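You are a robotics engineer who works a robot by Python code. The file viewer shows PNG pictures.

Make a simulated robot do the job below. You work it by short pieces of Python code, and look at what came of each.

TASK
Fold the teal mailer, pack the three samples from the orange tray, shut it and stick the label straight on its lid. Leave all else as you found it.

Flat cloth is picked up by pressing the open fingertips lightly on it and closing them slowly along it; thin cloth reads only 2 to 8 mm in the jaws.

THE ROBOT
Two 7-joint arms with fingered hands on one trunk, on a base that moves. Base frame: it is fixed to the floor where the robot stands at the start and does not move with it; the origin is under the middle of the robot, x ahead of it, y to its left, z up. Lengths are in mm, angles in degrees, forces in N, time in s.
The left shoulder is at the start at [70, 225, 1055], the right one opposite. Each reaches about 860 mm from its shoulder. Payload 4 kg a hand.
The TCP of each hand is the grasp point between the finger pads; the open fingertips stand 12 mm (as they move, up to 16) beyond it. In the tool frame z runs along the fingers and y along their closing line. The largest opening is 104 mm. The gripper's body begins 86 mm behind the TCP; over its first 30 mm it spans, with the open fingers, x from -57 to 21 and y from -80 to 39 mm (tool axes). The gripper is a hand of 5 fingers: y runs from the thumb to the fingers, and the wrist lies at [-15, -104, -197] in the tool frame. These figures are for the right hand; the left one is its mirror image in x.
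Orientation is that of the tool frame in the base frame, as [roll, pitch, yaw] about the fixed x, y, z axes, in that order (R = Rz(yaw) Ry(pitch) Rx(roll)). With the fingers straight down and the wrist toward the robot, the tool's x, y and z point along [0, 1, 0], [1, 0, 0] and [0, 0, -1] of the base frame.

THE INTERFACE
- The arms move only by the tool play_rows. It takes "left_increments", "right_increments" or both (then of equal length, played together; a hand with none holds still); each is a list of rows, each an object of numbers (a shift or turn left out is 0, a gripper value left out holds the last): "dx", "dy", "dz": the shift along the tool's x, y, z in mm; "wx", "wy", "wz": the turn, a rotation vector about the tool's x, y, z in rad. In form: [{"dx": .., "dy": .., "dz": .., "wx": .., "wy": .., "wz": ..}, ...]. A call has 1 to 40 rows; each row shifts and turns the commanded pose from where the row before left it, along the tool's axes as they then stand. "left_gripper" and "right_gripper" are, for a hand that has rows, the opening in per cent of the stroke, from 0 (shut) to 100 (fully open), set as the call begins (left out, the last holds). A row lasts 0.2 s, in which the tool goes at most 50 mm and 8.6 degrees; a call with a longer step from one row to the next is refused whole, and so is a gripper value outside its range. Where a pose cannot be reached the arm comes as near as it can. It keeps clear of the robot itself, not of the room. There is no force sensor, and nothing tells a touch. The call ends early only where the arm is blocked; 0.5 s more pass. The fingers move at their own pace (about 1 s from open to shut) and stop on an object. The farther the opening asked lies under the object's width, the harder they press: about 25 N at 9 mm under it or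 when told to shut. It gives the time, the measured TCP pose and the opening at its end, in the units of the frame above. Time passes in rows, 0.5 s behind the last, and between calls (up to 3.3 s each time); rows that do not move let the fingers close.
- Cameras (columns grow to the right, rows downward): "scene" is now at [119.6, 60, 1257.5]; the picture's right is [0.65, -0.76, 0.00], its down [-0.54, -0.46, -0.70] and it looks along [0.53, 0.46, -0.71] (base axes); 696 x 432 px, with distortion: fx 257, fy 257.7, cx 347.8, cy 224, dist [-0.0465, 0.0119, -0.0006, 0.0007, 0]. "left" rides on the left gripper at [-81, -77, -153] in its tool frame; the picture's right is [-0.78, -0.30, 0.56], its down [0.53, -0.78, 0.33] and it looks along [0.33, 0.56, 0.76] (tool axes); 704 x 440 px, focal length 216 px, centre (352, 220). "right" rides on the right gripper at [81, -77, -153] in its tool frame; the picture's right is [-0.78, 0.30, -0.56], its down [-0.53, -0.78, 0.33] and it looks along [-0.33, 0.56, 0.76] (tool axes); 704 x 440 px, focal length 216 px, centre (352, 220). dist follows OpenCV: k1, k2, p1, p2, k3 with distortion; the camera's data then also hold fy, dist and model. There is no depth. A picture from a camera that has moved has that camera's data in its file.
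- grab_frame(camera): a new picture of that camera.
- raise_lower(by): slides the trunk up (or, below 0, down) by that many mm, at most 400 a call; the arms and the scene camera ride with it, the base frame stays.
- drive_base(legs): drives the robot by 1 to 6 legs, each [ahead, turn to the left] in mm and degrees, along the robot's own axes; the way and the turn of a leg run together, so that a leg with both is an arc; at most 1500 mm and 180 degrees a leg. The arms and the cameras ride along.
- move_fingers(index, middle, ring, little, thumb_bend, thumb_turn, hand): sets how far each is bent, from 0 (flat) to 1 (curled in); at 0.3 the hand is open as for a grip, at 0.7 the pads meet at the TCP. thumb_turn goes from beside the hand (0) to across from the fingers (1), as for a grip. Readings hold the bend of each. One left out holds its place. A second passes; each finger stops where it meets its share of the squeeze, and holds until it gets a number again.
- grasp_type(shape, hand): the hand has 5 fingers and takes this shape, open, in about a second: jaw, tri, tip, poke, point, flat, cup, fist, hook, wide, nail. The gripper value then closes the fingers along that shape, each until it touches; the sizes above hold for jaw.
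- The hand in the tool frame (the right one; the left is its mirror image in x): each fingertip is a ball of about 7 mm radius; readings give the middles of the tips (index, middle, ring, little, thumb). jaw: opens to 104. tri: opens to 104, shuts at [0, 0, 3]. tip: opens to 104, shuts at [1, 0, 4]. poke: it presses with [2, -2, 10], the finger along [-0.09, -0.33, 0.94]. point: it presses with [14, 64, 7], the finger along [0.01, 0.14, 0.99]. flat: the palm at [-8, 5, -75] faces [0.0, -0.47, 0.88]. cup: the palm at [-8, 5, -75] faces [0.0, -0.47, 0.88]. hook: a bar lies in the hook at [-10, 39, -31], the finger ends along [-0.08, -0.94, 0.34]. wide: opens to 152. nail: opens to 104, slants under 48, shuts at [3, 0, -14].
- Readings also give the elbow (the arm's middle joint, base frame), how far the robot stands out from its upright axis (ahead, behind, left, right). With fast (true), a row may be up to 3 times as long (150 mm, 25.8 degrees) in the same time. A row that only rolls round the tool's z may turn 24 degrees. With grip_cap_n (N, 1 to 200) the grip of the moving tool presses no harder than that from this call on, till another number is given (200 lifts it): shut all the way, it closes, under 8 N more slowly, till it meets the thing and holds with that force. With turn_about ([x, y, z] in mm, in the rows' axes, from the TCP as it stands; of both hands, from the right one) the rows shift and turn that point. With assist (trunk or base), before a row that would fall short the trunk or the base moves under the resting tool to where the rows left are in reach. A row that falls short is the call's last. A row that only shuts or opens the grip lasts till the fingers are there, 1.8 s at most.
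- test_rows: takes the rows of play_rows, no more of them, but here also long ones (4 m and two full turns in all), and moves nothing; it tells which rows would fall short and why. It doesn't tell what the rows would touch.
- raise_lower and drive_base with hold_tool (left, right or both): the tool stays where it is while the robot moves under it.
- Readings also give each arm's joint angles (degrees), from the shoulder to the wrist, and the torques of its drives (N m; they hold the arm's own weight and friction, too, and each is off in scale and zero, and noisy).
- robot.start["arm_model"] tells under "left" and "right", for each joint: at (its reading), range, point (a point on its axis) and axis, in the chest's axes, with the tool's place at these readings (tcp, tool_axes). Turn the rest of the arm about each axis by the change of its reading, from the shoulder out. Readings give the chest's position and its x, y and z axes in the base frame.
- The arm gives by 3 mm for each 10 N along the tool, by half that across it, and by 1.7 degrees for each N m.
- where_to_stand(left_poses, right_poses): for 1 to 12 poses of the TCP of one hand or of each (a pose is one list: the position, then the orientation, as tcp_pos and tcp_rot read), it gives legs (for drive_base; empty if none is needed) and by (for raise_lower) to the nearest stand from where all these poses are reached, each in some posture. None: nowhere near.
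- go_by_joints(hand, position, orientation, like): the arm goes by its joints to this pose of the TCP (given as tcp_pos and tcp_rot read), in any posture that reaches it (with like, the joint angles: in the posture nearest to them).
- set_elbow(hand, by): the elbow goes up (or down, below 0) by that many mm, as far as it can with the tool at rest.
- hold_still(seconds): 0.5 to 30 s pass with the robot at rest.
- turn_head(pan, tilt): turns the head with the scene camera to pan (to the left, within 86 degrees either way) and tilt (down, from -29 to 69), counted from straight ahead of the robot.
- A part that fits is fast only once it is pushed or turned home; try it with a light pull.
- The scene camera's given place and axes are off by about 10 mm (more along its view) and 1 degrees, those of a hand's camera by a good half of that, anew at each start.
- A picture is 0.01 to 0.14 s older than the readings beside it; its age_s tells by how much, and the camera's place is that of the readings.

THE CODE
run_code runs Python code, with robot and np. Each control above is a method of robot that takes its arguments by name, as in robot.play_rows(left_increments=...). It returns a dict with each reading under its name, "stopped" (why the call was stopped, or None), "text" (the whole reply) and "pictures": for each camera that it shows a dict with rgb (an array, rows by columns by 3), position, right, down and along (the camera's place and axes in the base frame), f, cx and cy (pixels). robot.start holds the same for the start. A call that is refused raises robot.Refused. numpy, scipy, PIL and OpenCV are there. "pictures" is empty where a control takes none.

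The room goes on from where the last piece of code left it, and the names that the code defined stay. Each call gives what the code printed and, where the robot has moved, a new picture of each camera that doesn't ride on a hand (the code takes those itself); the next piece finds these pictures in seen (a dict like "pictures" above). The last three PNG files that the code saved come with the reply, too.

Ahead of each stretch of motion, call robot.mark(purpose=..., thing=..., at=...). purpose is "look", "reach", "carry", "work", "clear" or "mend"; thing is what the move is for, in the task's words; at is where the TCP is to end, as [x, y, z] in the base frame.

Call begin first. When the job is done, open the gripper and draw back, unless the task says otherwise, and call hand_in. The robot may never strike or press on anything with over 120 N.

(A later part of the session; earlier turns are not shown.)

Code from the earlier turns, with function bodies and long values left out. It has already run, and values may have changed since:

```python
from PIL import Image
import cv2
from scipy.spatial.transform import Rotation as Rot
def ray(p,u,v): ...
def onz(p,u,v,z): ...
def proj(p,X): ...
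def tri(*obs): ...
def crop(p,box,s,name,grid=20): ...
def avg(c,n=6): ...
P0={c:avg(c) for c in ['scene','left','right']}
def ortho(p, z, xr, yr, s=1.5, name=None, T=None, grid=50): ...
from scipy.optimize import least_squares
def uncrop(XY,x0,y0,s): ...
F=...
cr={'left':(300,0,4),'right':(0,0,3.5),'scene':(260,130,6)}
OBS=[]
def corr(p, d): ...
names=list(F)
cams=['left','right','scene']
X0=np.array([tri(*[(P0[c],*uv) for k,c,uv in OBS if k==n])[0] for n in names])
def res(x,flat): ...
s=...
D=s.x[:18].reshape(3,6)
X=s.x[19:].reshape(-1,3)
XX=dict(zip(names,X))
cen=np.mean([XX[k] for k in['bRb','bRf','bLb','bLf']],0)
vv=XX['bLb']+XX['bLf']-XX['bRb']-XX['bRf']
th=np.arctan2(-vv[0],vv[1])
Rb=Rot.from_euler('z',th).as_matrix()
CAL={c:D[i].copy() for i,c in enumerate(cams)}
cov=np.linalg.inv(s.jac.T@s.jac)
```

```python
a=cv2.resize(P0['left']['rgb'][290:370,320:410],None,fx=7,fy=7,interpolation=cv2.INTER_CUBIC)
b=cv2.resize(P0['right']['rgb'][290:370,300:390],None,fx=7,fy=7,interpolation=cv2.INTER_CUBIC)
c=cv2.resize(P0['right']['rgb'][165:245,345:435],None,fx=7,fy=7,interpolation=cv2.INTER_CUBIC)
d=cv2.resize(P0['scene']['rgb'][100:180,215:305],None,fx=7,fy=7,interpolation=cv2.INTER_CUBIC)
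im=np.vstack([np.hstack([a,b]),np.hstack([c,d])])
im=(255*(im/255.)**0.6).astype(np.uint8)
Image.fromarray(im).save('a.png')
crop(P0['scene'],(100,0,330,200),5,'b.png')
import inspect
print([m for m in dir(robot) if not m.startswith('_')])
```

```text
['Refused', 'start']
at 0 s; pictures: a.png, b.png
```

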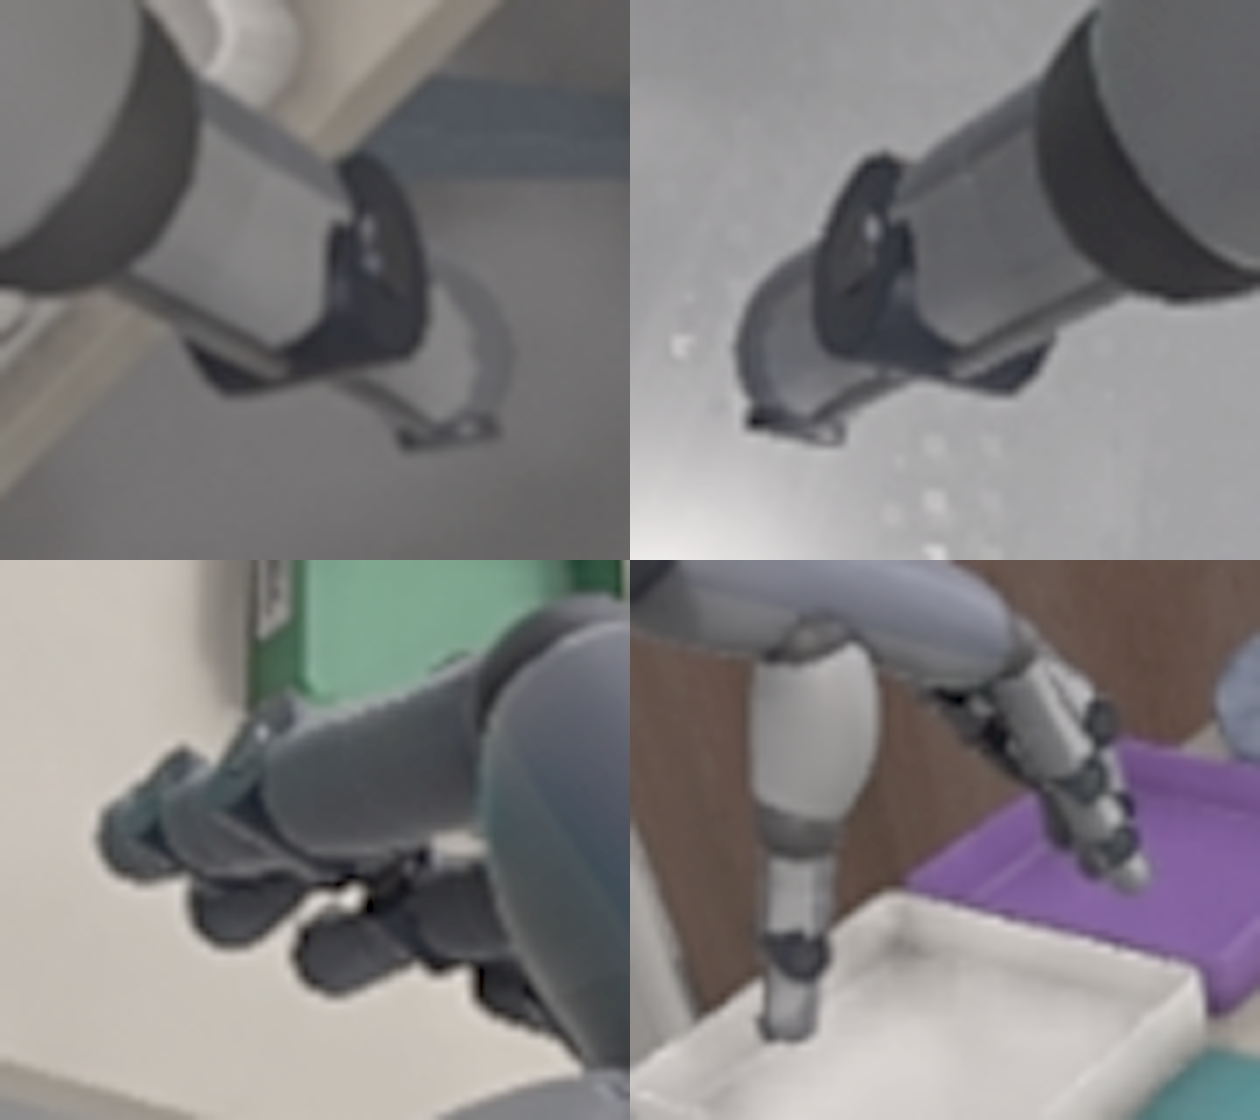

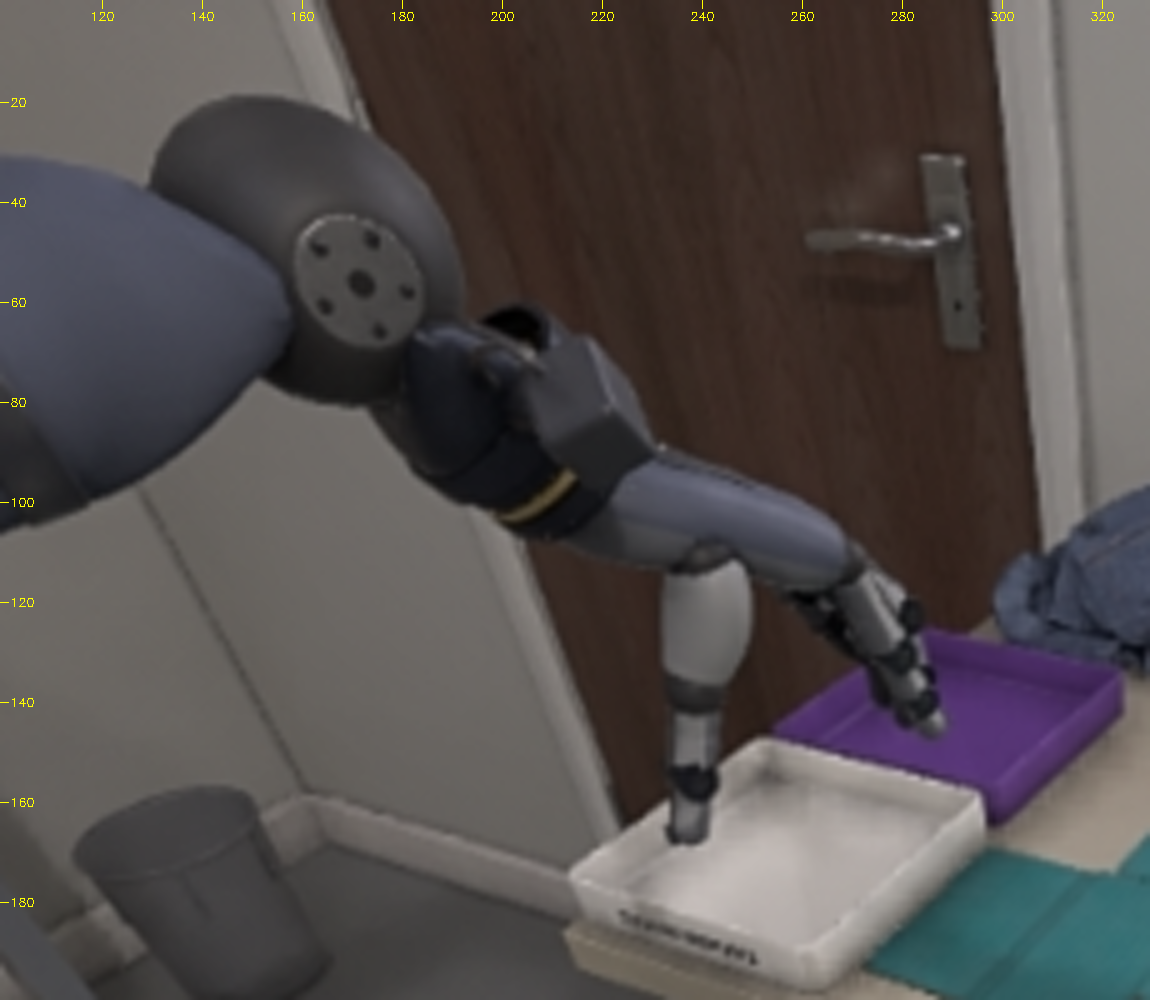

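```python
def Rm(e): return Rot.from_euler('xyz',e,degrees=True).as_matrix()
def Em(R): return Rot.from_matrix(R).as_euler('xyz',degrees=True)
S=robot.start
Rt=Rm(S['right_tcp_rot']);pt=np.array(S['right_tcp_pos'])
p=corr(P0['right'],CAL['right'])
print('tip proj',proj(p,pt+Rt@np.array(S['right_fingertips'][4])),proj(P0['right'],pt+Rt@np.array(S['right_fingertips'][4])))
print('idx proj',proj(p,pt+np.array(S['right_fingertips'][:4])@Rt.T),proj(P0['right'],pt+np.array(S['right_fingertips'][:4])@Rt.T))
pl=corr(P0['left'],CAL['left']);Rl=Rm(S['left_tcp_rot']);ptl=np.array(S['left_tcp_pos'])
print('L',proj(pl,ptl+np.array(S['left_fingertips'])@Rl.T),proj(P0['left'],ptl+np.array(S['left_fingertips'])@Rl.T))
ps=corr(P0['scene'],CAL['scene'])
print('S',proj(ps,ptl+np.array(S['left_fingertips'])@Rl.T),proj(ps,pt+np.array(S['right_fingertips'])@Rt.T))
AM=S['arm_model']
def fk(h,q,full=False):
    m=AM[h];R=np.eye(3);t=np.zeros(3);pts=[];axs=[]
    for i in range(7):
        a=np.array(m['axis'][i]);a=a/np.linalg.norm(a);p0=np.array(m['point'][i])
        pts.append(R@p0+t);axs.append(R@a)
        ang=np.radians(q[i]-m['at'][i]);K=np.array([[0,-a[2],a[1]],[a[2],0,-a[0]],[-a[1],a[0],0]])
        Ri=np.eye(3)+np.sin(ang)*K+(1-np.cos(ang))*K@K
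        t=t+R@(p0-Ri@p0);R=R@Ri
    P=R@np.array(m['tcp'])+t;RT=R@np.array(m['tool_axes']).T
    return (P,RT,np.array(pts),np.array(axs)) if full else (P,RT)
for h in AM: print(fk(h,AM[h]['at']))
```

```text
tip proj [[324.61261119 329.05106827]] [[322.91028374 335.081544  ]]
idx proj [[363.41936394 203.41436308]
 [374.95336048 211.45517513]
 [389.57452219 218.95728291]
 [412.65010161 222.9672927 ]] [[362.46376496 207.49249319]
 [373.94584766 215.55161312]
 [388.53190636 223.13009284]
 [411.63466794 227.39817318]]
L [[342.66718816 206.98866075]
 [330.73485333 214.91239321]
 [315.07870045 222.00968601]
 [292.24493582 226.27104239]
 [377.19005155 333.43826692]] [[341.54892008 207.25753612]
 [329.7572378  215.15578262]
 [314.26364853 222.26794649]
 [291.66804204 226.61809933]
 [376.41241691 331.57465934]]
S [[287.7938785  147.08399897]
 [283.71097126 144.79758744]
 [278.69103503 140.30284029]
 [272.05040026 131.11003402]
 [240.20185436 166.93393173]] [[492.76449473 215.92203898]
 [503.06606249 220.79972966]
 [515.7185001  224.27077082]
 [532.013541   221.03789836]
 [465.86372046 263.97688597]]
(array([372.5, 510.6, -70.5]), array([[ 0.e+00,  1.e+00,  2.e-04],
       [ 1.e+00,  0.e+00,  8.e-04],
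       [ 8.e-04,  2.e-04, -1.e+00]]))
(array([434.9,  71.6, -60.7]), array([[ 0.e+00,  1.e+00,  1.e-04],
       [ 1.e+00,  0.e+00,  3.e-04],
       [ 3.e-04,  1.e-04, -1.e+00]]))
at 0 s; pictures: none, as the robot has not moved
```

```python
TH=np.radians(16.75);CEN=np.array([575.6,372.6,0])
Rb=Rot.from_euler('z',TH).as_matrix()
goal=CEN+Rb@np.array([-520,-80,0]);print(goal)
a=np.degrees(np.arctan2(goal[1],goal[0]));d=np.hypot(*goal[:2])
robot.mark(purpose='reach',thing='teal mailer',at=[float(x) for x in (CEN+Rb@np.array([-85,-7,995]))])
r=robot.drive_base(legs=[[0,float(a)],[float(d),0],[0,float(16.75-a)]])
print(r['stopped'],r['robot x, y, heading'])
r=robot.raise_lower(by=180,hold_tool='both')
print(r['stopped'])
r=robot.turn_head(pan=3,tilt=55)
print(r['text'])
LAST=r
```

```text
[100.71859383 146.13223171   0.        ]
None [96.0, 148.5, 17.8]
None
time_s: 10.8
left_tcp_pos: [294.9, 748.4, 984.1]
left_tcp_rot: [180.0, 0.0, 108.0]
left_opening: 103.4
left_shape: jaw
left_bend: [0.3, 0.3, 0.3, 0.3, 0.3, 0.97]
left_fingertips: [[-6.3, 57.8, 3.3], [10.1, 59.3, 4.1], [28.2, 60.2, -0.4], [43.2, 57.1, -18.9], [0.4, -58.7, 1.5]]
left_joint angles: [51.8, 113.3, -74.5, 118.1, 86.0, -29.0, 11.5]
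left_joint torques: [2.68, 10.74, 5.36, -0.51, -0.15, 1.02, -0.03]
left_elbow: [-81.8, 650.6, 1309.3]
right_tcp_pos: [489.9, 351.2, 993.6]
right_tcp_rot: [179.9, 0.0, 108.0]
right_opening: 103.6
right_shape: jaw
right_bend: [0.3, 0.3, 0.3, 0.3, 0.3, 0.97]
right_fingertips: [[5.6, 58.3, 2.7], [-10.6, 59.8, 4.0], [-28.0, 60.0, 0.2], [-43.1, 57.1, -18.6], [0.4, -59.6, 3.0]]
right_joint angles: [97.2, 5.1, -104.1, 113.0, -123.8, 87.7, -67.6]
right_joint torques: [13.9, 1.19, 6.68, -0.87, -0.88, 0.37, 0.05]
right_elbow: [551.3, 45.3, 1269.1]
trunk travel left (down, up): [-730.0, 210.0]
robot x, y, heading: [96.0, 148.5, 17.8]
stands out: [511.0, 270.0, 597.0, 308.0]
chest position: [98.5, 148.5, 1235.0]
chest axes: [[0.9512, 0.3085, -0.0001], [-0.3085, 0.9512, -0.0002], [0.0, 0.0003, 1.0]]
head pan, tilt: [2.9, 55.0]
at 11 s; pictures: scene
```

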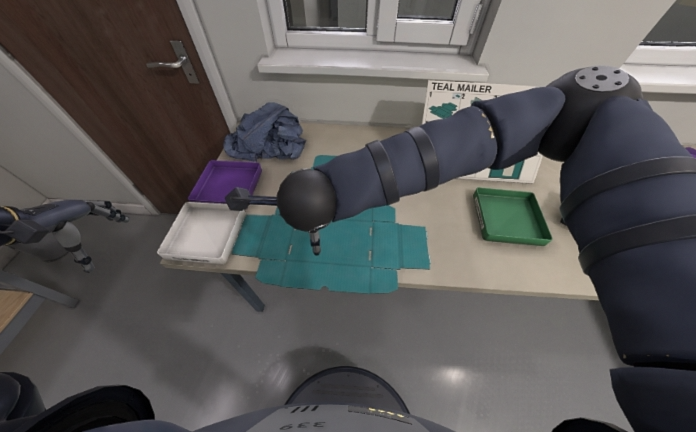

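```python
P1={c:avg(c) for c in ['scene','left','right']}
for c in ['left','right']: Image.fromarray(P1[c]['rgb']).resize((1408,880),Image.LANCZOS).save(c+'.png')
crop(P1['scene'],(220,140,450,300),6,'c.png',10)
for i in range(5):
    r=robot.grab_frame(camera='left');print({k:r[k] for k in r if k in('time_s','left_tcp_pos','right_tcp_pos','chest position','robot x, y, heading')})
```

```text
{}
{}
{}
{}
{}
at 11 s; pictures: left.png, right.png, c.png
```

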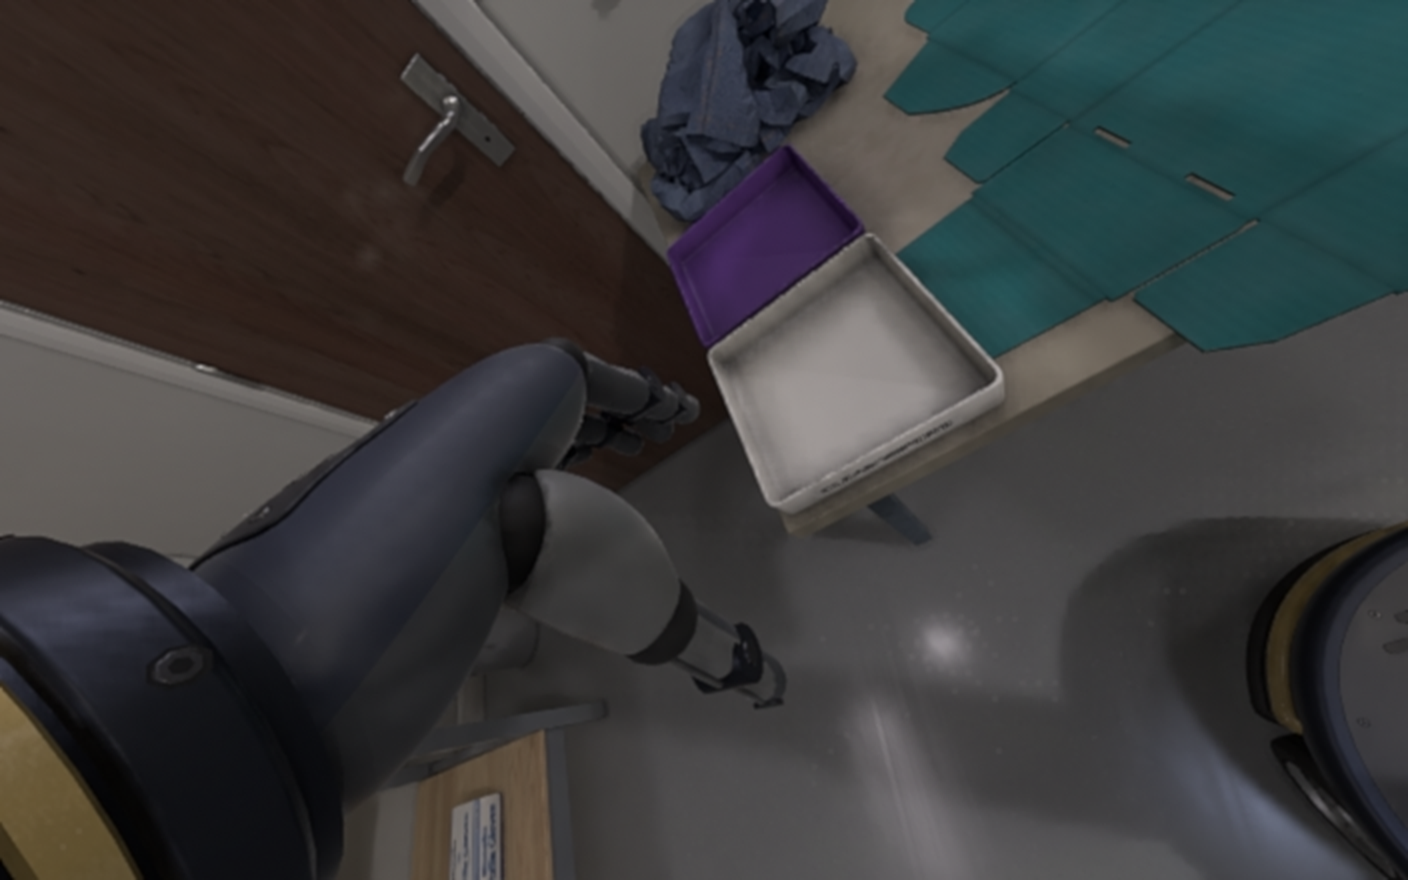

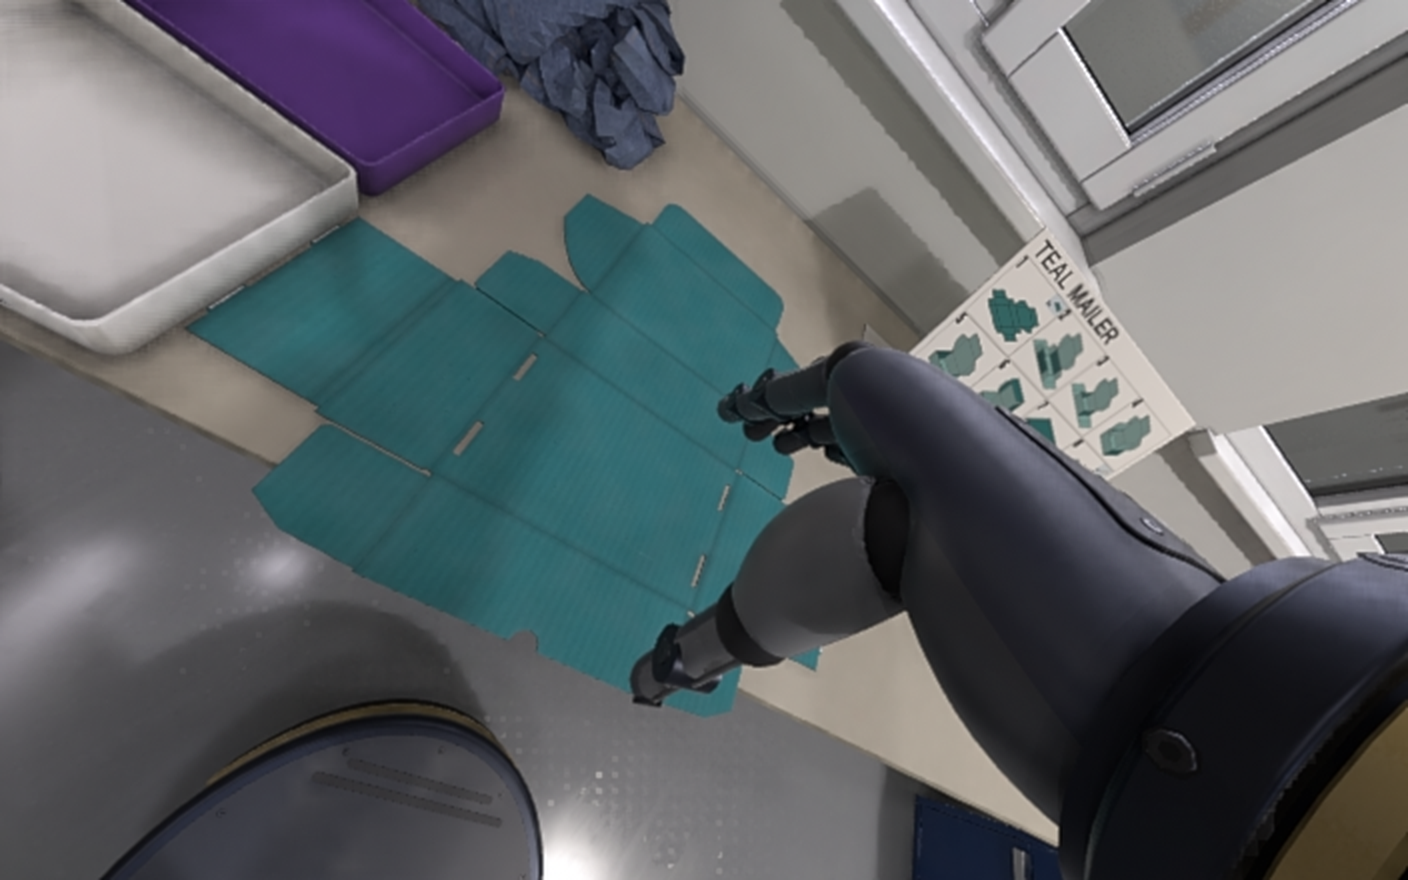

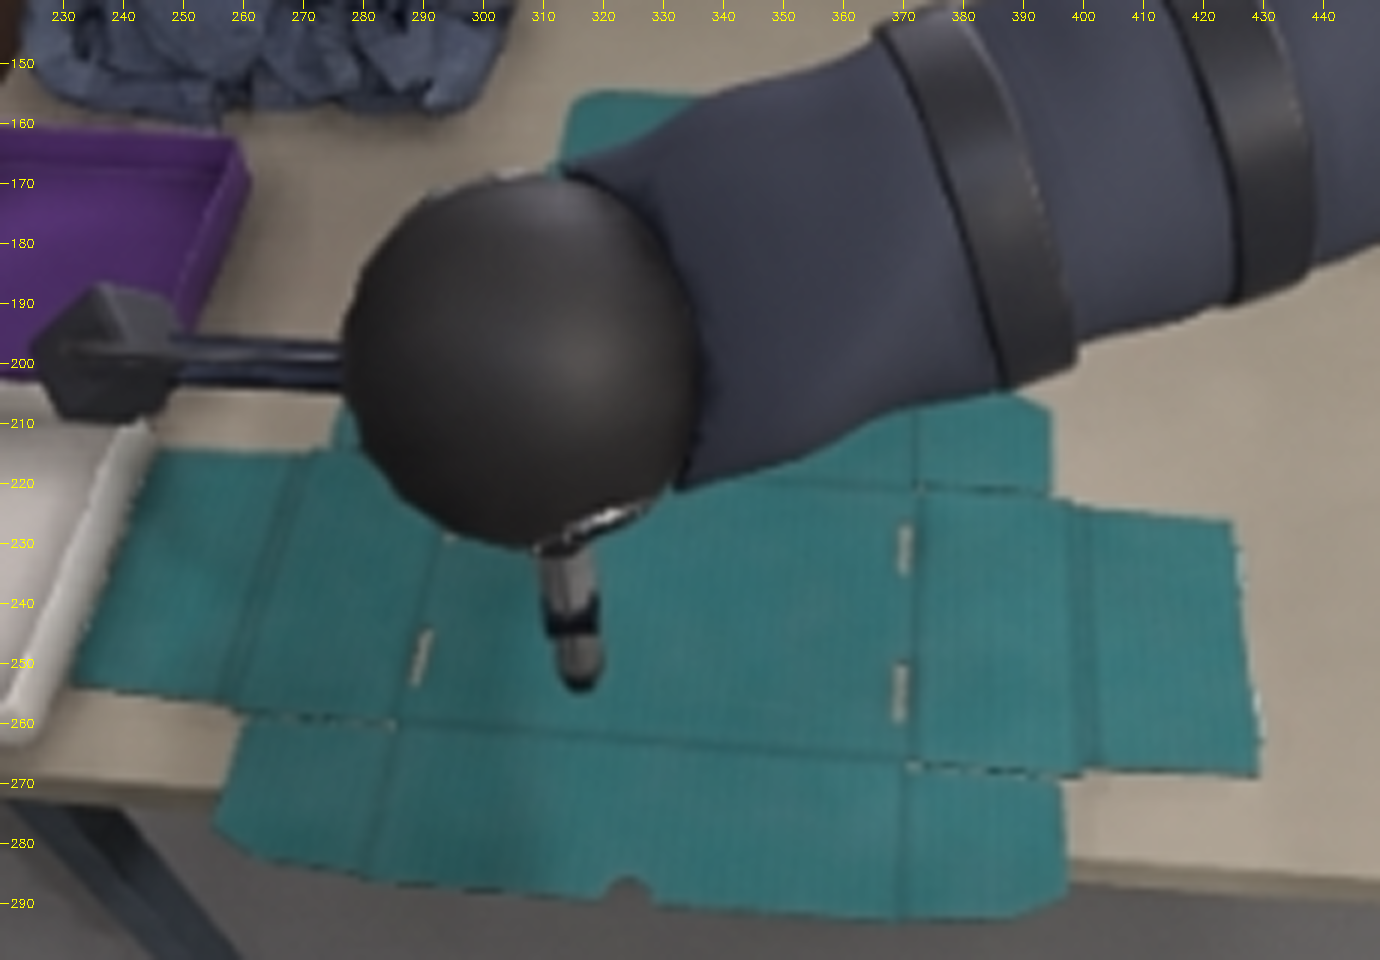

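```python
PIC={(0,c):P0[c] for c in cams};PIC.update({(1,c):P1[c] for c in cams})
OB=[(k,(0,c),uv) for k,c,uv in OBS]
for k,xy in dict(sLb=(1113,137),sLf=(1210,186),dL1=(885,97),dL2=(912,114),eLb2=(945,159),eLb1=(980,183),eLf1=(1134,299),eLf2=(1204,351),bLf=(1258,223),bLb=(1069,124)).items(): OB.append((k,(1,'left'),uncrop(xy,0,0,2)))
for k,xy in dict(sLb=(526,367),sLf=(468,438),sRb=(724,498),sRf=(698,570),dL1=(588,194),dL2=(566,215),eLb2=(510,250),eLb1=(476,283),iLf=(189,327),eLf1=(328,423),eLf2=(253,490),bLf=(430,473),bLb=(545,335),bRb=(739,472),nL=(508,638),nR=(537,650),iRf=(815,671)).items(): OB.append((k,(1,'right'),uncrop(xy,0,0,2)))
for k,xy in dict(sLf=(421,657),sRb=(905,549),sRf=(900,692),iRb=(1230,521),iRf=(1259,776),eRf1=(1060,782),eRf2=(1068,885),eRb2=(1052,411),eRb1=(1053,492),nL=(604,898),nR=(652,901),iLf=(74,686),eLf1=(243,719),eLf2=(214,823),bRb=(914,487),bRf=(908,767),bLf=(396,726)).items(): OB.append((k,(1,'scene'),uncrop(xy,220,140,6)))
def tipsW(r,h): return np.array(r[h+'_tcp_pos'])+np.array(r[h+'_fingertips'])@Rm(r[h+'_tcp_rot']).T
KN=[((0,'scene'),tipsW(S,'right')[4],(466.2,262.9)),((0,'scene'),tipsW(S,'left')[4],(237.6,164.5)),((0,'scene'),tipsW(S,'left')[0],(286,144.4)),((1,'scene'),tipsW(LAST,'right')[4],uncrop((580,668),220,140,6)),
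((0,'right'),tipsW(S,'right')[0],(365,203)),((0,'left'),tipsW(S,'left')[0],uncrop((168,817),300,0,4))]
def BA(OB,KN,PIC,flat=lambda n:n[0] in 'sbiedn',zknown=None):
    names=sorted({k for k,_,_ in OB});keys=list(PIC)
    X0=np.array([tri(*[(PIC[c],*uv) for k,c,uv in OB if k==n])[0] for n in names])
    nk=len(keys)
    def res(x):
        D=x[:18].reshape(3,6);z0=x[18];E=x[19:19+6*nk].reshape(nk,6);X=x[19+6*nk:].reshape(-1,3)
        Q={c:corr(PIC[c],D[cams.index(c[1])]+E[i]) for i,c in enumerate(keys)}
        r=[(proj(Q[c],X[names.index(k)])[0]-uv)/0.45 for k,c,uv in OB]
        r+=[(proj(Q[c],W)[0]-uv)/1.5 for c,W,uv in KN]
        r+=[D[0]/([.006]*3+[3.5]*3),D[1]/([.006]*3+[3.5]*3),D[2]/([.011]*3+[6,6,10]),(E/([.0015]*3+[1.]*3)).ravel()]
        r+=[np.array([(X[i,2]-z0)/0.8 for i,n in enumerate(names) if flat(n)])]
        if zknown: r+=[np.array([(z0-zknown)/1.0])]
        return np.concatenate(r)
    x0=np.r_[np.zeros(18),790,np.zeros(6*nk),X0.ravel()]
    s=least_squares(res,x0,x_scale='jac',loss='soft_l1',f_scale=2)
    D=s.x[:18].reshape(3,6);print('cost',s.cost,'z',s.x[18],'+-',np.linalg.inv(s.jac.T@s.jac)[18,18]**.5);print(np.c_[np.degrees(D[:,:3]),D[:,3:]].round(2))
    E=s.x[19:19+6*nk].reshape(nk,6);print(np.c_[np.degrees(E[:,:3]),E[:,3:]].round(2))
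    return {c:D[i].copy() for i,c in enumerate(cams)},dict(zip(names,s.x[19+6*nk:].reshape(-1,3))),s.x[18]
CAL,XX,Z0=BA(OB,KN,PIC)
cen=np.mean([XX[k] for k in['sRb','sRf','sLb','sLf']],0)
vv=XX['iLf']-XX['iRf']+XX['sLb']+XX['sLf']-XX['sRb']-XX['sRf'];th=np.arctan2(-vv[0],vv[1]);print(cen,np.degrees(th))
Rb=Rot.from_euler('z',th).as_matrix()
for n in XX: print(n,((XX[n]-cen)@Rb).round(1))
T=np.eye(4);T[:3,:3]=Rb;T[:3,3]=cen
ortho(corr(P1['right'],CAL['right']),0,(-200,380),(-330,400),1.9,'a.png',T)
ortho(corr(P1['scene'],CAL['scene']),0,(-200,480),(-700,400),1.3,'b.png',T)
ortho(corr(P0['left'],CAL['left']),0,(-200,380),(-330,400),1.9,'c.png',T)
```

```text
cost 62.431644965973746 z 786.091331788698 +- 2.4839325977234155
[[ 0.05 -0.32 -0.23  0.51  2.44  6.83]
 [-0.52 -0.76  0.17  1.35  1.64  4.95]
 [ 0.35  0.2  -0.58  1.41 -2.99  0.24]]
[[-0.   -0.01 -0.03 -0.14 -0.11  0.86]
 [-0.01 -0.03  0.06 -0.31  0.26 -0.21]
 [ 0.02 -0.01 -0.   -0.18 -0.4   0.15]
 [ 0.01 -0.01  0.01  0.18  0.3  -0.4 ]
 [-0.01 -0.   -0.05  0.43 -0.13  0.56]
 [-0.02  0.02 -0.01  0.22  0.31 -0.15]]
[578.15986018 374.67517305 786.23806723] 16.787254410182264
bLb [ 79.  117.7  -0.6]
bLf [-77.9 118.1   0. ]
bRb [ 7.780e+01 -1.189e+02  1.000e-01]
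bRf [ -77.3 -118.2   -0.5]
card [ 290.8 -263.     1.7]
dL1 [ 2.702e+02  1.754e+02 -1.000e-01]
dL2 [2.171e+02 1.746e+02 1.000e-01]
dR1 [ 2.719e+02 -1.761e+02 -2.000e-01]
dR2 [ 219.8 -176.7   -0.5]
eLb1 [ 82.5 187.2  -0.2]
eLb2 [135.  188.   -0.4]
eLf1 [-80.7 187.1  -0.5]
eLf2 [-133.8  188.2   -0.2]
eRb1 [  83.4 -188.7   -0.3]
eRb2 [ 1.356e+02 -1.881e+02  1.000e-01]
eRf1 [ -82.1 -187.4    0.6]
eRf2 [-133.7 -188.8   -0.5]
iLf [-6.880e+01  2.764e+02 -2.000e-01]
iRb [  71.1 -277.7    0. ]
iRf [-6.940e+01 -2.779e+02  1.000e-01]
nL [-1.516e+02  1.180e+01 -1.000e-01]
nR [-152.   -10.7   -0.2]
sLb [ 40.3 113.1  -0. ]
sLf [-40.6 113.6   0.4]
sRb [  40.6 -113.5   -0.2]
sRf [-4.030e+01 -1.133e+02 -1.000e-01]
at 11 s; pictures: a.png, b.png, c.png
```

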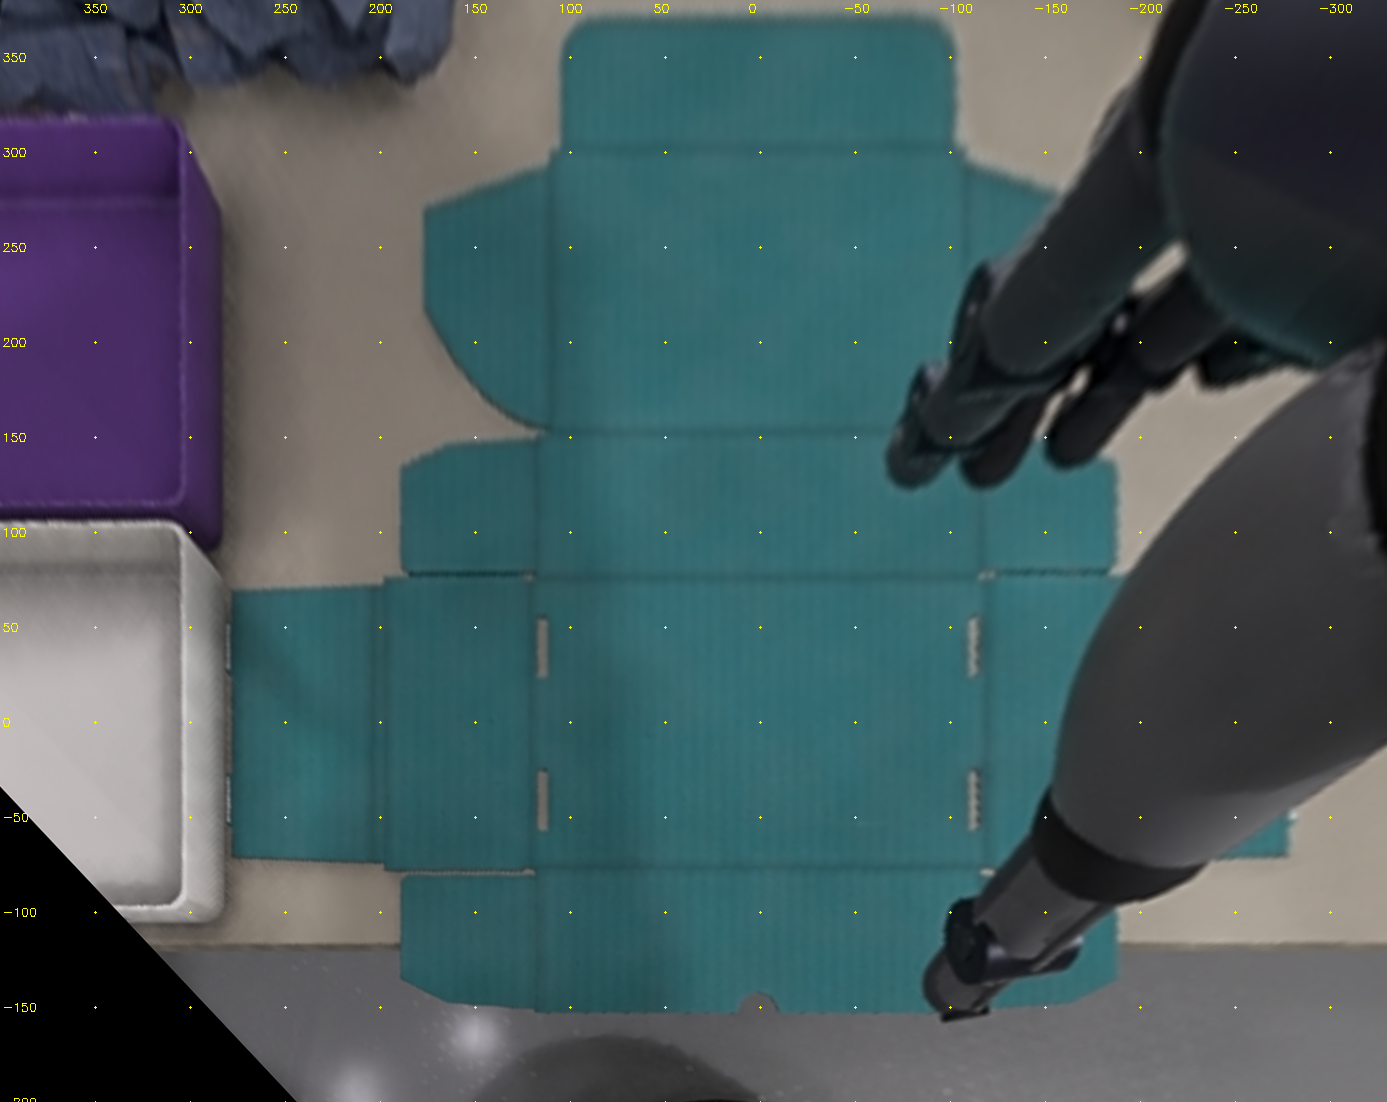

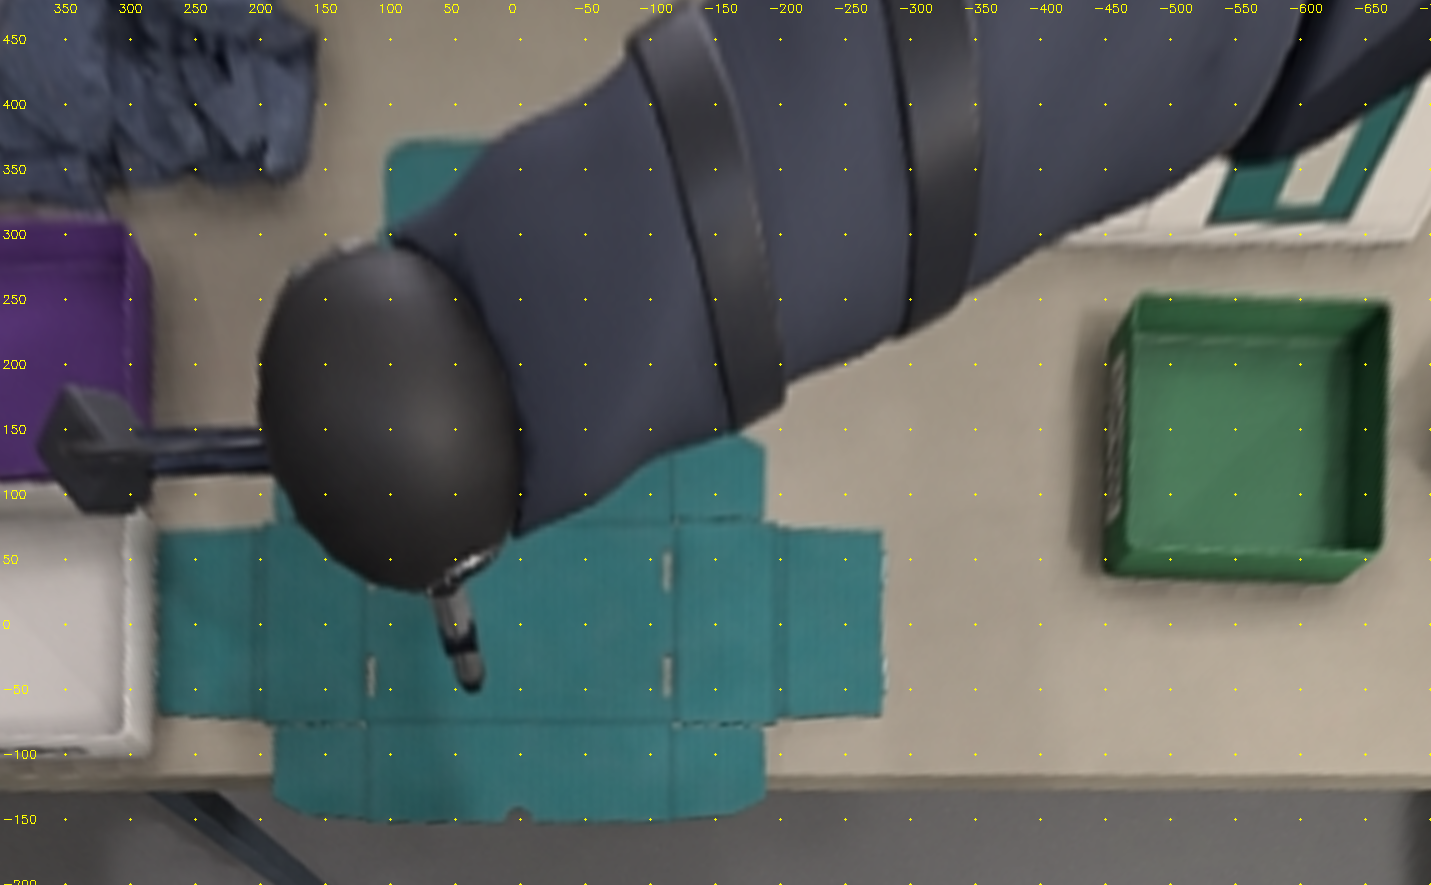

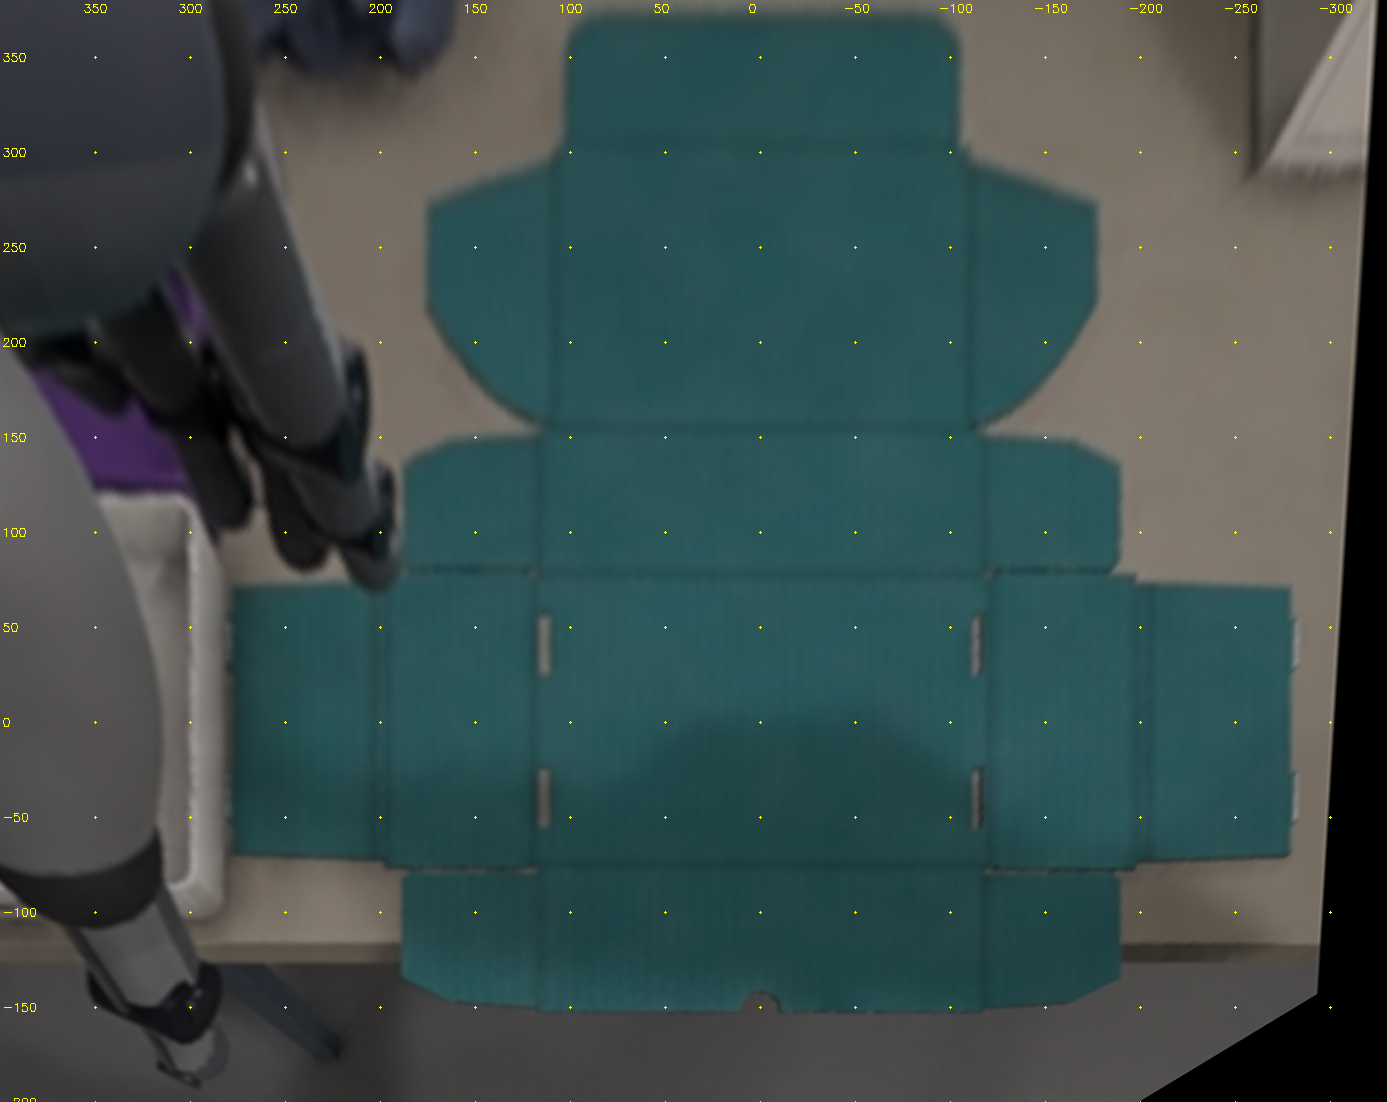

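```python
from scipy.spatial.transform import Slerp
from scipy.interpolate import PchipInterpolator
WO=cen.copy();WO[2]=786.1;WR=Rb.copy();TW=np.eye(4);TW[:3,:3]=WR;TW[:3,3]=WO
def w2b(p): return np.array(p,float)@WR.T+WO
def b2w(p): return (np.array(p,float)-WO)@WR
R0=np.array([[0,1,0],[1,0,0],[0,0,-1.]]).T
def rot(ax,a): return Rot.from_euler(ax,a,degrees=True).as_matrix()
def ori(yaw=0,pitch=0,roll=0): return rot('z',yaw)@rot('y',-pitch)@rot('x',roll)@R0
def meas(h,r=None):
    r=r or LAST; return b2w(r[h+'_tcp_pos']),WR.T@Rm(r[h+'_tcp_rot'])
def tips(h,r=None):
    r=r or LAST; p,R=meas(h,r); return p+np.array(r[h+'_fingertips'])@R.T
CMD={h:meas(h) for h in('left','right')}
def at(pt,R,off): return (np.array(pt,float)-R@np.array(off,float),R)   # pose that puts tool point off at pt
def dense(p0,wps,off=(0,0,0),smooth=True):
    off=np.array(off,float)
    ps=[p0]+list(wps);P=np.array([p+R@off for p,R in ps]);Rs=Rot.from_matrix([R for p,R in ps])
    seg=np.maximum(np.linalg.norm(np.diff(P,axis=0),axis=1),np.degrees((Rs[:-1].inv()*Rs[1:]).magnitude())*4)+1e-3
    s=np.r_[0,np.cumsum(seg)];t=np.unique(np.r_[np.linspace(0,s[-1],600),s])
    Pd=PchipInterpolator(s,P)(t) if smooth and len(ps)>2 else np.stack([np.interp(t,s,P[:,i]) for i in range(3)],1)
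    Rd=Slerp(s,Rs)(t)
    return Pd-Rd.apply(off),Rd
def cost(Pd,Rd,v,w): return np.r_[0,np.cumsum(np.maximum(np.linalg.norm(np.diff(Pd,axis=0),axis=1)/v,np.degrees((Rd[:-1].inv()*Rd[1:]).magnitude())/w)+1e-9)]
def path(p0,wps,v=40,w=7.5,n=None,off=(0,0,0),smooth=True,ease=True):
    Pd,Rd=dense(p0,wps,off,smooth);c=cost(Pd,Rd,v,w)
    if n is None: n=max(1,int(np.ceil(c[-1]-1e-3+(1.0 if ease and c[-1]>1.5 else 0))))
    wt=np.ones(n)
    if ease and n>=3: wt[0]=.6;wt[-1]=.4
    f=np.cumsum(wt)/wt.sum()*c[-1];f[-1]=c[-1]
    P=np.stack([np.interp(f,c,Pd[:,i]) for i in range(3)],1);R=Slerp(c,Rd)(np.clip(f,0,c[-1])).as_matrix()
    return list(zip(P,R))
def rows(p0,ps):
    out=[];p,R=p0
    for q,Q in ps:
        d=R.T@(q-p);w=Rot.from_matrix(R.T@Q).as_rotvec()
        out.append(dict(zip(['dx','dy','dz','wx','wy','wz'],[round(float(x),5) for x in np.r_[d,w]])));p,R=q,Q
    return out
def pad(L,R):
    n=max(len(L or []),len(R or []))
    return (L+[L[-1]]*(n-len(L)) if L else None),(R+[R[-1]]*(n-len(R)) if R else None),n
def test(L=None,R=None):
    L,R,n=pad(L,R);k={}
    st=1 if n<=40 else int(np.ceil(n/40))
    if L: k['left_increments']=rows(CMD['left'],L[::-1][::st][::-1])
    if R: k['right_increments']=rows(CMD['right'],R[::-1][::st][::-1])
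    print(n,'rows:',robot.test_rows(**k)['text'])
def show(hs=('left','right')):
    for h in hs:
        p,R=meas(h);c,C=CMD[h]
        print(h,'tcp',p.round(1),'err',(p-c).round(1),'rot err',np.degrees(Rot.from_matrix(R@C.T).as_rotvec()).round(1),'open',LAST[h+'_opening'],LAST[h+'_shape'],'elbow',b2w(LAST[h+'_elbow']).round())
        print('   tips',tips(h).round(1).tolist());print('   q',LAST[h+'_joint angles'],'tau',LAST[h+'_joint torques'])
def play(L=None,R=None,lg=None,rg=None,quiet=False,**kw):
    global LAST
    L,R,n=pad(L,R)
    for i in range(0,n,40):
        k=dict(kw)
        if L: k['left_increments']=rows(CMD['left'],L[i:i+40])
        if R: k['right_increments']=rows(CMD['right'],R[i:i+40])
        if lg is not None: k['left_gripper']=lg
        if rg is not None: k['right_gripper']=rg
        r=robot.play_rows(**k);LAST=r
        if L: CMD['left']=L[i:i+40][-1]
        if R: CMD['right']=R[i:i+40][-1]
        if r['stopped']:
            print('STOPPED',r['stopped']);show();raise RuntimeError('stopped')
    if not quiet: print('t',r['time_s'],'rows',n,'chest z',r['chest position'][2]);show()
    return r
def mark(purpose,thing,p): robot.mark(purpose=purpose,thing=thing,at=[round(float(x),1) for x in w2b(p)])
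def shape(h,s):
    global LAST
    LAST=robot.grasp_type(shape=s,hand=h);print(h,s,LAST[h+'_fingertips'],LAST[h+'_bend'],LAST[h+'_opening'])
def cam(c,n=4):
    p=corr(avg(c,n),CAL[c]);q=dict(p)
    q['position']=b2w(p['position'])
    for k in('right','down','along'): q[k]=p[k]@WR
    return q
def snap(cs=('left','right'),s=2):
    global V
    V={c:cam(c) for c in('left','right','scene')}
    for c in cs:
        im=V[c]['rgb']
        if c=='left': im=(255*(im/255.)**0.75).astype(np.uint8)
        Image.fromarray(cv2.resize(im,None,fx=s,fy=s,interpolation=cv2.INTER_CUBIC)).save(c+'.png')
def chest(r=None):
    r=r or LAST;return b2w(r['chest position']),WR.T@np.array(r['chest axes']).T
def ik(h,pose,q0,ch=None,it=60):
    cp,cR=ch or chest();p=cR.T@(pose[0]-cp);R=cR.T@pose[1];q=np.array(q0,float);rg=np.array(AM[h]['range']);mid=rg.mean(1);hw=np.diff(rg)[:,0]/2
    for i in range(it):
        P,RT,pts,axs=fk(h,q,True)
        e=np.r_[(p-P)/300,Rot.from_matrix(R@RT.T).as_rotvec()]
        J=np.vstack([np.cross(axs,P-pts).T/300,axs.T])
        Ji=J.T@np.linalg.inv(J@J.T+1e-4*np.eye(6))
        g=-((q-mid)/hw)**5*0.05
        dq=Ji@e+(np.eye(7)-Ji@J)@g
        q=np.clip(q+np.degrees(dq)/max(1,np.abs(dq).max()/.3),rg[:,0],rg[:,1])
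    P,RT,pts,axs=fk(h,q,True)
    return q,np.linalg.norm(P-p),cp+cR@pts[3]
def ikpath(h,ps,every=4,q=None):
    q=LAST[h+'_joint angles'] if q is None else q
    for i,ps_ in enumerate(ps):
        q,e,el=ik(h,ps_,q,it=15)
        if i%every==0 or i==len(ps)-1: print(i,q.round(),round(e,1),'elbow',el.round())
    return q
print(CMD['left'][0],CMD['right'][0],chest())
RL=ori(-45);Lp=path(CMD['left'],[(np.array([-10,150,150.]),ori(-35)),(np.array([20,40,45.]),RL),(np.array([20,35,20.]),RL)])
RR=ori(20,10);FT=[-11,106,-19]
Rp=path(CMD['right'],[at((-130,-90,110),ori(15,5),FT),at((-195,-70,30),RR,FT),at((-190,-60,-20),RR,FT)],n=len(Lp))
ikpath('left',Lp);ikpath('right',Rp);test(Lp,Rp)
```

```text
[-163.24962486  439.60886553  198.        ] [-91.27862971   3.01636003 207.5       ] (array([-524.54221435,  -78.00163937,  448.9       ]), array([[ 9.99764051e-01, -2.06284203e-02,  8.66456495e-05],
       [ 2.06284203e-02,  9.99764051e-01,  2.87215131e-04],
       [-1.00000000e-04, -2.00000000e-04,  1.00000000e+00]]))
0 [ 51. 111. -73. 119.  83. -31.  15.] 0.0 elbow [-539.  462.  516.]
4 [ 51.  87. -63. 121.  69. -46.  22.] 0.0 elbow [-432.  477.  433.]
8 [ 54.  59. -64. 111.  64. -54.  13.] 0.0 elbow [-311.  426.  348.]
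12 [ 49.  39. -71.  93.  55. -47.   6.] 0.0 elbow [-256.  344.  277.]
13 [ 48.  38. -71.  91.  54. -45.   5.] 0.0 elbow [-257.  338.  269.]
0 [  99.    6. -107.  117. -124.   86.  -64.] 0.0 elbow [-123. -312.  496.]
4 [  97.   11. -123.  137. -143.   87.  -50.] 0.0 elbow [-123. -340.  478.]
8 [  84.   -3. -144.  139. -164.   99.  -34.] 2.6 elbow [-125. -268.  397.]
12 [  68.  -14. -147.  121. -164.  100.  -27.] 50.5 elbow [-165. -204.  314.]
13 [  67.  -14. -147.  119. -164.   98.  -27.] 50.4 elbow [-167. -207.  308.]
14 rows: right hand would fall short: row 8, 9, 10, 11, 12 (row 8: the arm would meet the robot's body; short by 7.0 mm and 1.0 degrees; another posture of the arm reaches the last pose; with assist the robot looks for a place from which the rows are in reach)
left fingertips at the last pose, as now bent (base frame): [[636.0, 380.0, 803.0], [645.0, 395.0, 802.0], [654.0, 409.0, 806.0], [658.0, 424.0, 825.0], [535.0, 441.0, 804.0]]
right fingertips at the last pose, as now bent (base frame): [[368.0, 248.0, 736.0], [380.0, 236.0, 736.0], [389.0, 221.0, 740.0], [394.0, 206.0, 758.0], [280.0, 175.0, 717.0]]
at 11 s; pictures: scene
```

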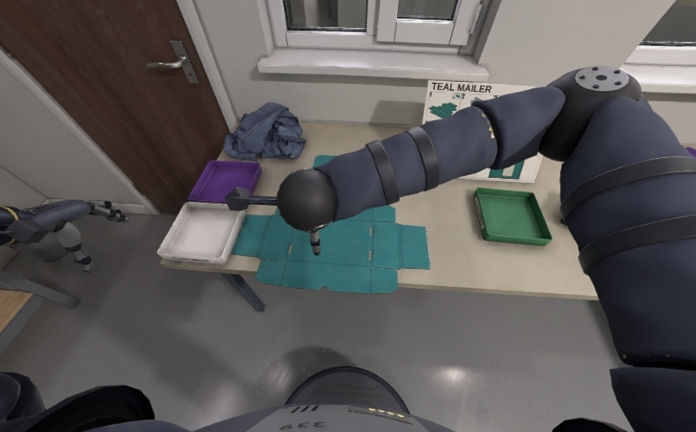

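```python
def sols(h,pose,n=40,seed=0):
    rs=np.random.RandomState(seed);rg=np.array(AM[h]['range']);out=[]
    for i in range(n):
        q,e,el=ik(h,pose,rg[:,0]+rs.rand(7)*np.diff(rg)[:,0],it=50)
        if e<1 and not any(np.abs(q-o[0]).max()<20 for o in out): out.append((q,el))
    for q,el in sorted(out,key=lambda o:o[0][2]): print(q.round(),el.round())
for yaw in (35,50):
    RR=ori(yaw,10);print('yaw',yaw)
    sols('right',at((-175,-80,-20),RR,FT),20)
    Rp=path(CMD['right'],[at((-110,-110,130),ori(yaw*.7,5),FT),at((-180,-100,30),RR,FT),at((-175,-80,-20),RR,FT),at((-132,-55,-20),RR,FT)])
    ikpath('right',Rp);test(None,Rp)
```

```text
yaw 35
[ 14.  44. -90. 121. -31. -54.  73.] [-383. -517.  207.]
[ -18.   36.  -52.  121.  158.   41. -141.] [-521. -483.  182.]
[-31.  23. -35. 121. -10. -36.  12.] [-594. -424.  178.]
[-41.   5. -19. 121.   9. -36. -25.] [-651. -329.  187.]
[-44.  -7. -11. 121.  19. -40. -46.] [-664. -263.  200.]
[165. 143. 124. 121. -24. -43.  44.] [-505. -491.  183.]
0 [  99.    8. -107.  118. -125.   85.  -65.] 0.0 elbow [-123. -320.  497.]
4 [  92.   27. -125.  144. -158.   83.  -65.] 0.0 elbow [-145. -429.  446.]
8 [  81.    3. -147.  140. -164.   92.  -39.] 27.6 elbow [-126. -299.  383.]
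12 [  76.   -0. -147.  120. -164.   78.  -39.] 29.9 elbow [-134. -282.  353.]
13 rows: right hand would fall short: row 6, 7, 8, 9, 10, 11 (row 6: joint 4 at its end (1 is at the shoulder); short by 29.0 mm and 4.0 degrees; another posture of the arm reaches the last pose; with assist the robot looks for a place from which the rows are in reach)
right fingertips at the last pose, as now bent (base frame): [[427.0, 259.0, 737.0], [441.0, 249.0, 736.0], [454.0, 238.0, 740.0], [463.0, 225.0, 758.0], [360.0, 164.0, 717.0]]
yaw 50
[ 23.  52. -93. 120. -22. -37.  64.] [-358. -546.  246.]
[-27.  29. -29. 120.  23. -37. -18.] [-564. -454.  179.]
[-36.   1.  -8. 120.  35. -52. -57.] [-628. -311.  170.]
[167. 137. 131. 120.   5. -32.  15.] [-488. -516.  200.]
0 [  99.    8. -107.  119. -125.   85.  -66.] 0.0 elbow [-124. -324.  497.]
4 [  89.   36. -121.  144. -159.   75.  -80.] 0.0 elbow [-171. -478.  434.]
8 [  -8.   53.  -51.  136. -164.   44. -152.] 39.9 elbow [-464. -556.  238.]
12 [  -6.   36.  -48.  116. -164.   36. -172.] 10.2 elbow [-464. -486.  175.]
13 rows: right hand would fall short: row 6, 7, 8, 9, 10, 11 (row 6: joint 4 at its end (1 is at the shoulder); short by 36.0 mm and 6.0 degrees; another posture of the arm reaches the last pose; with assist the robot looks for a place from which the rows are in reach)
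right fingertips at the last pose, as now bent (base frame): [[435.0, 249.0, 736.0], [451.0, 244.0, 735.0], [466.0, 236.0, 739.0], [478.0, 225.0, 758.0], [395.0, 141.0, 717.0]]
at 11 s; pictures: scene
```

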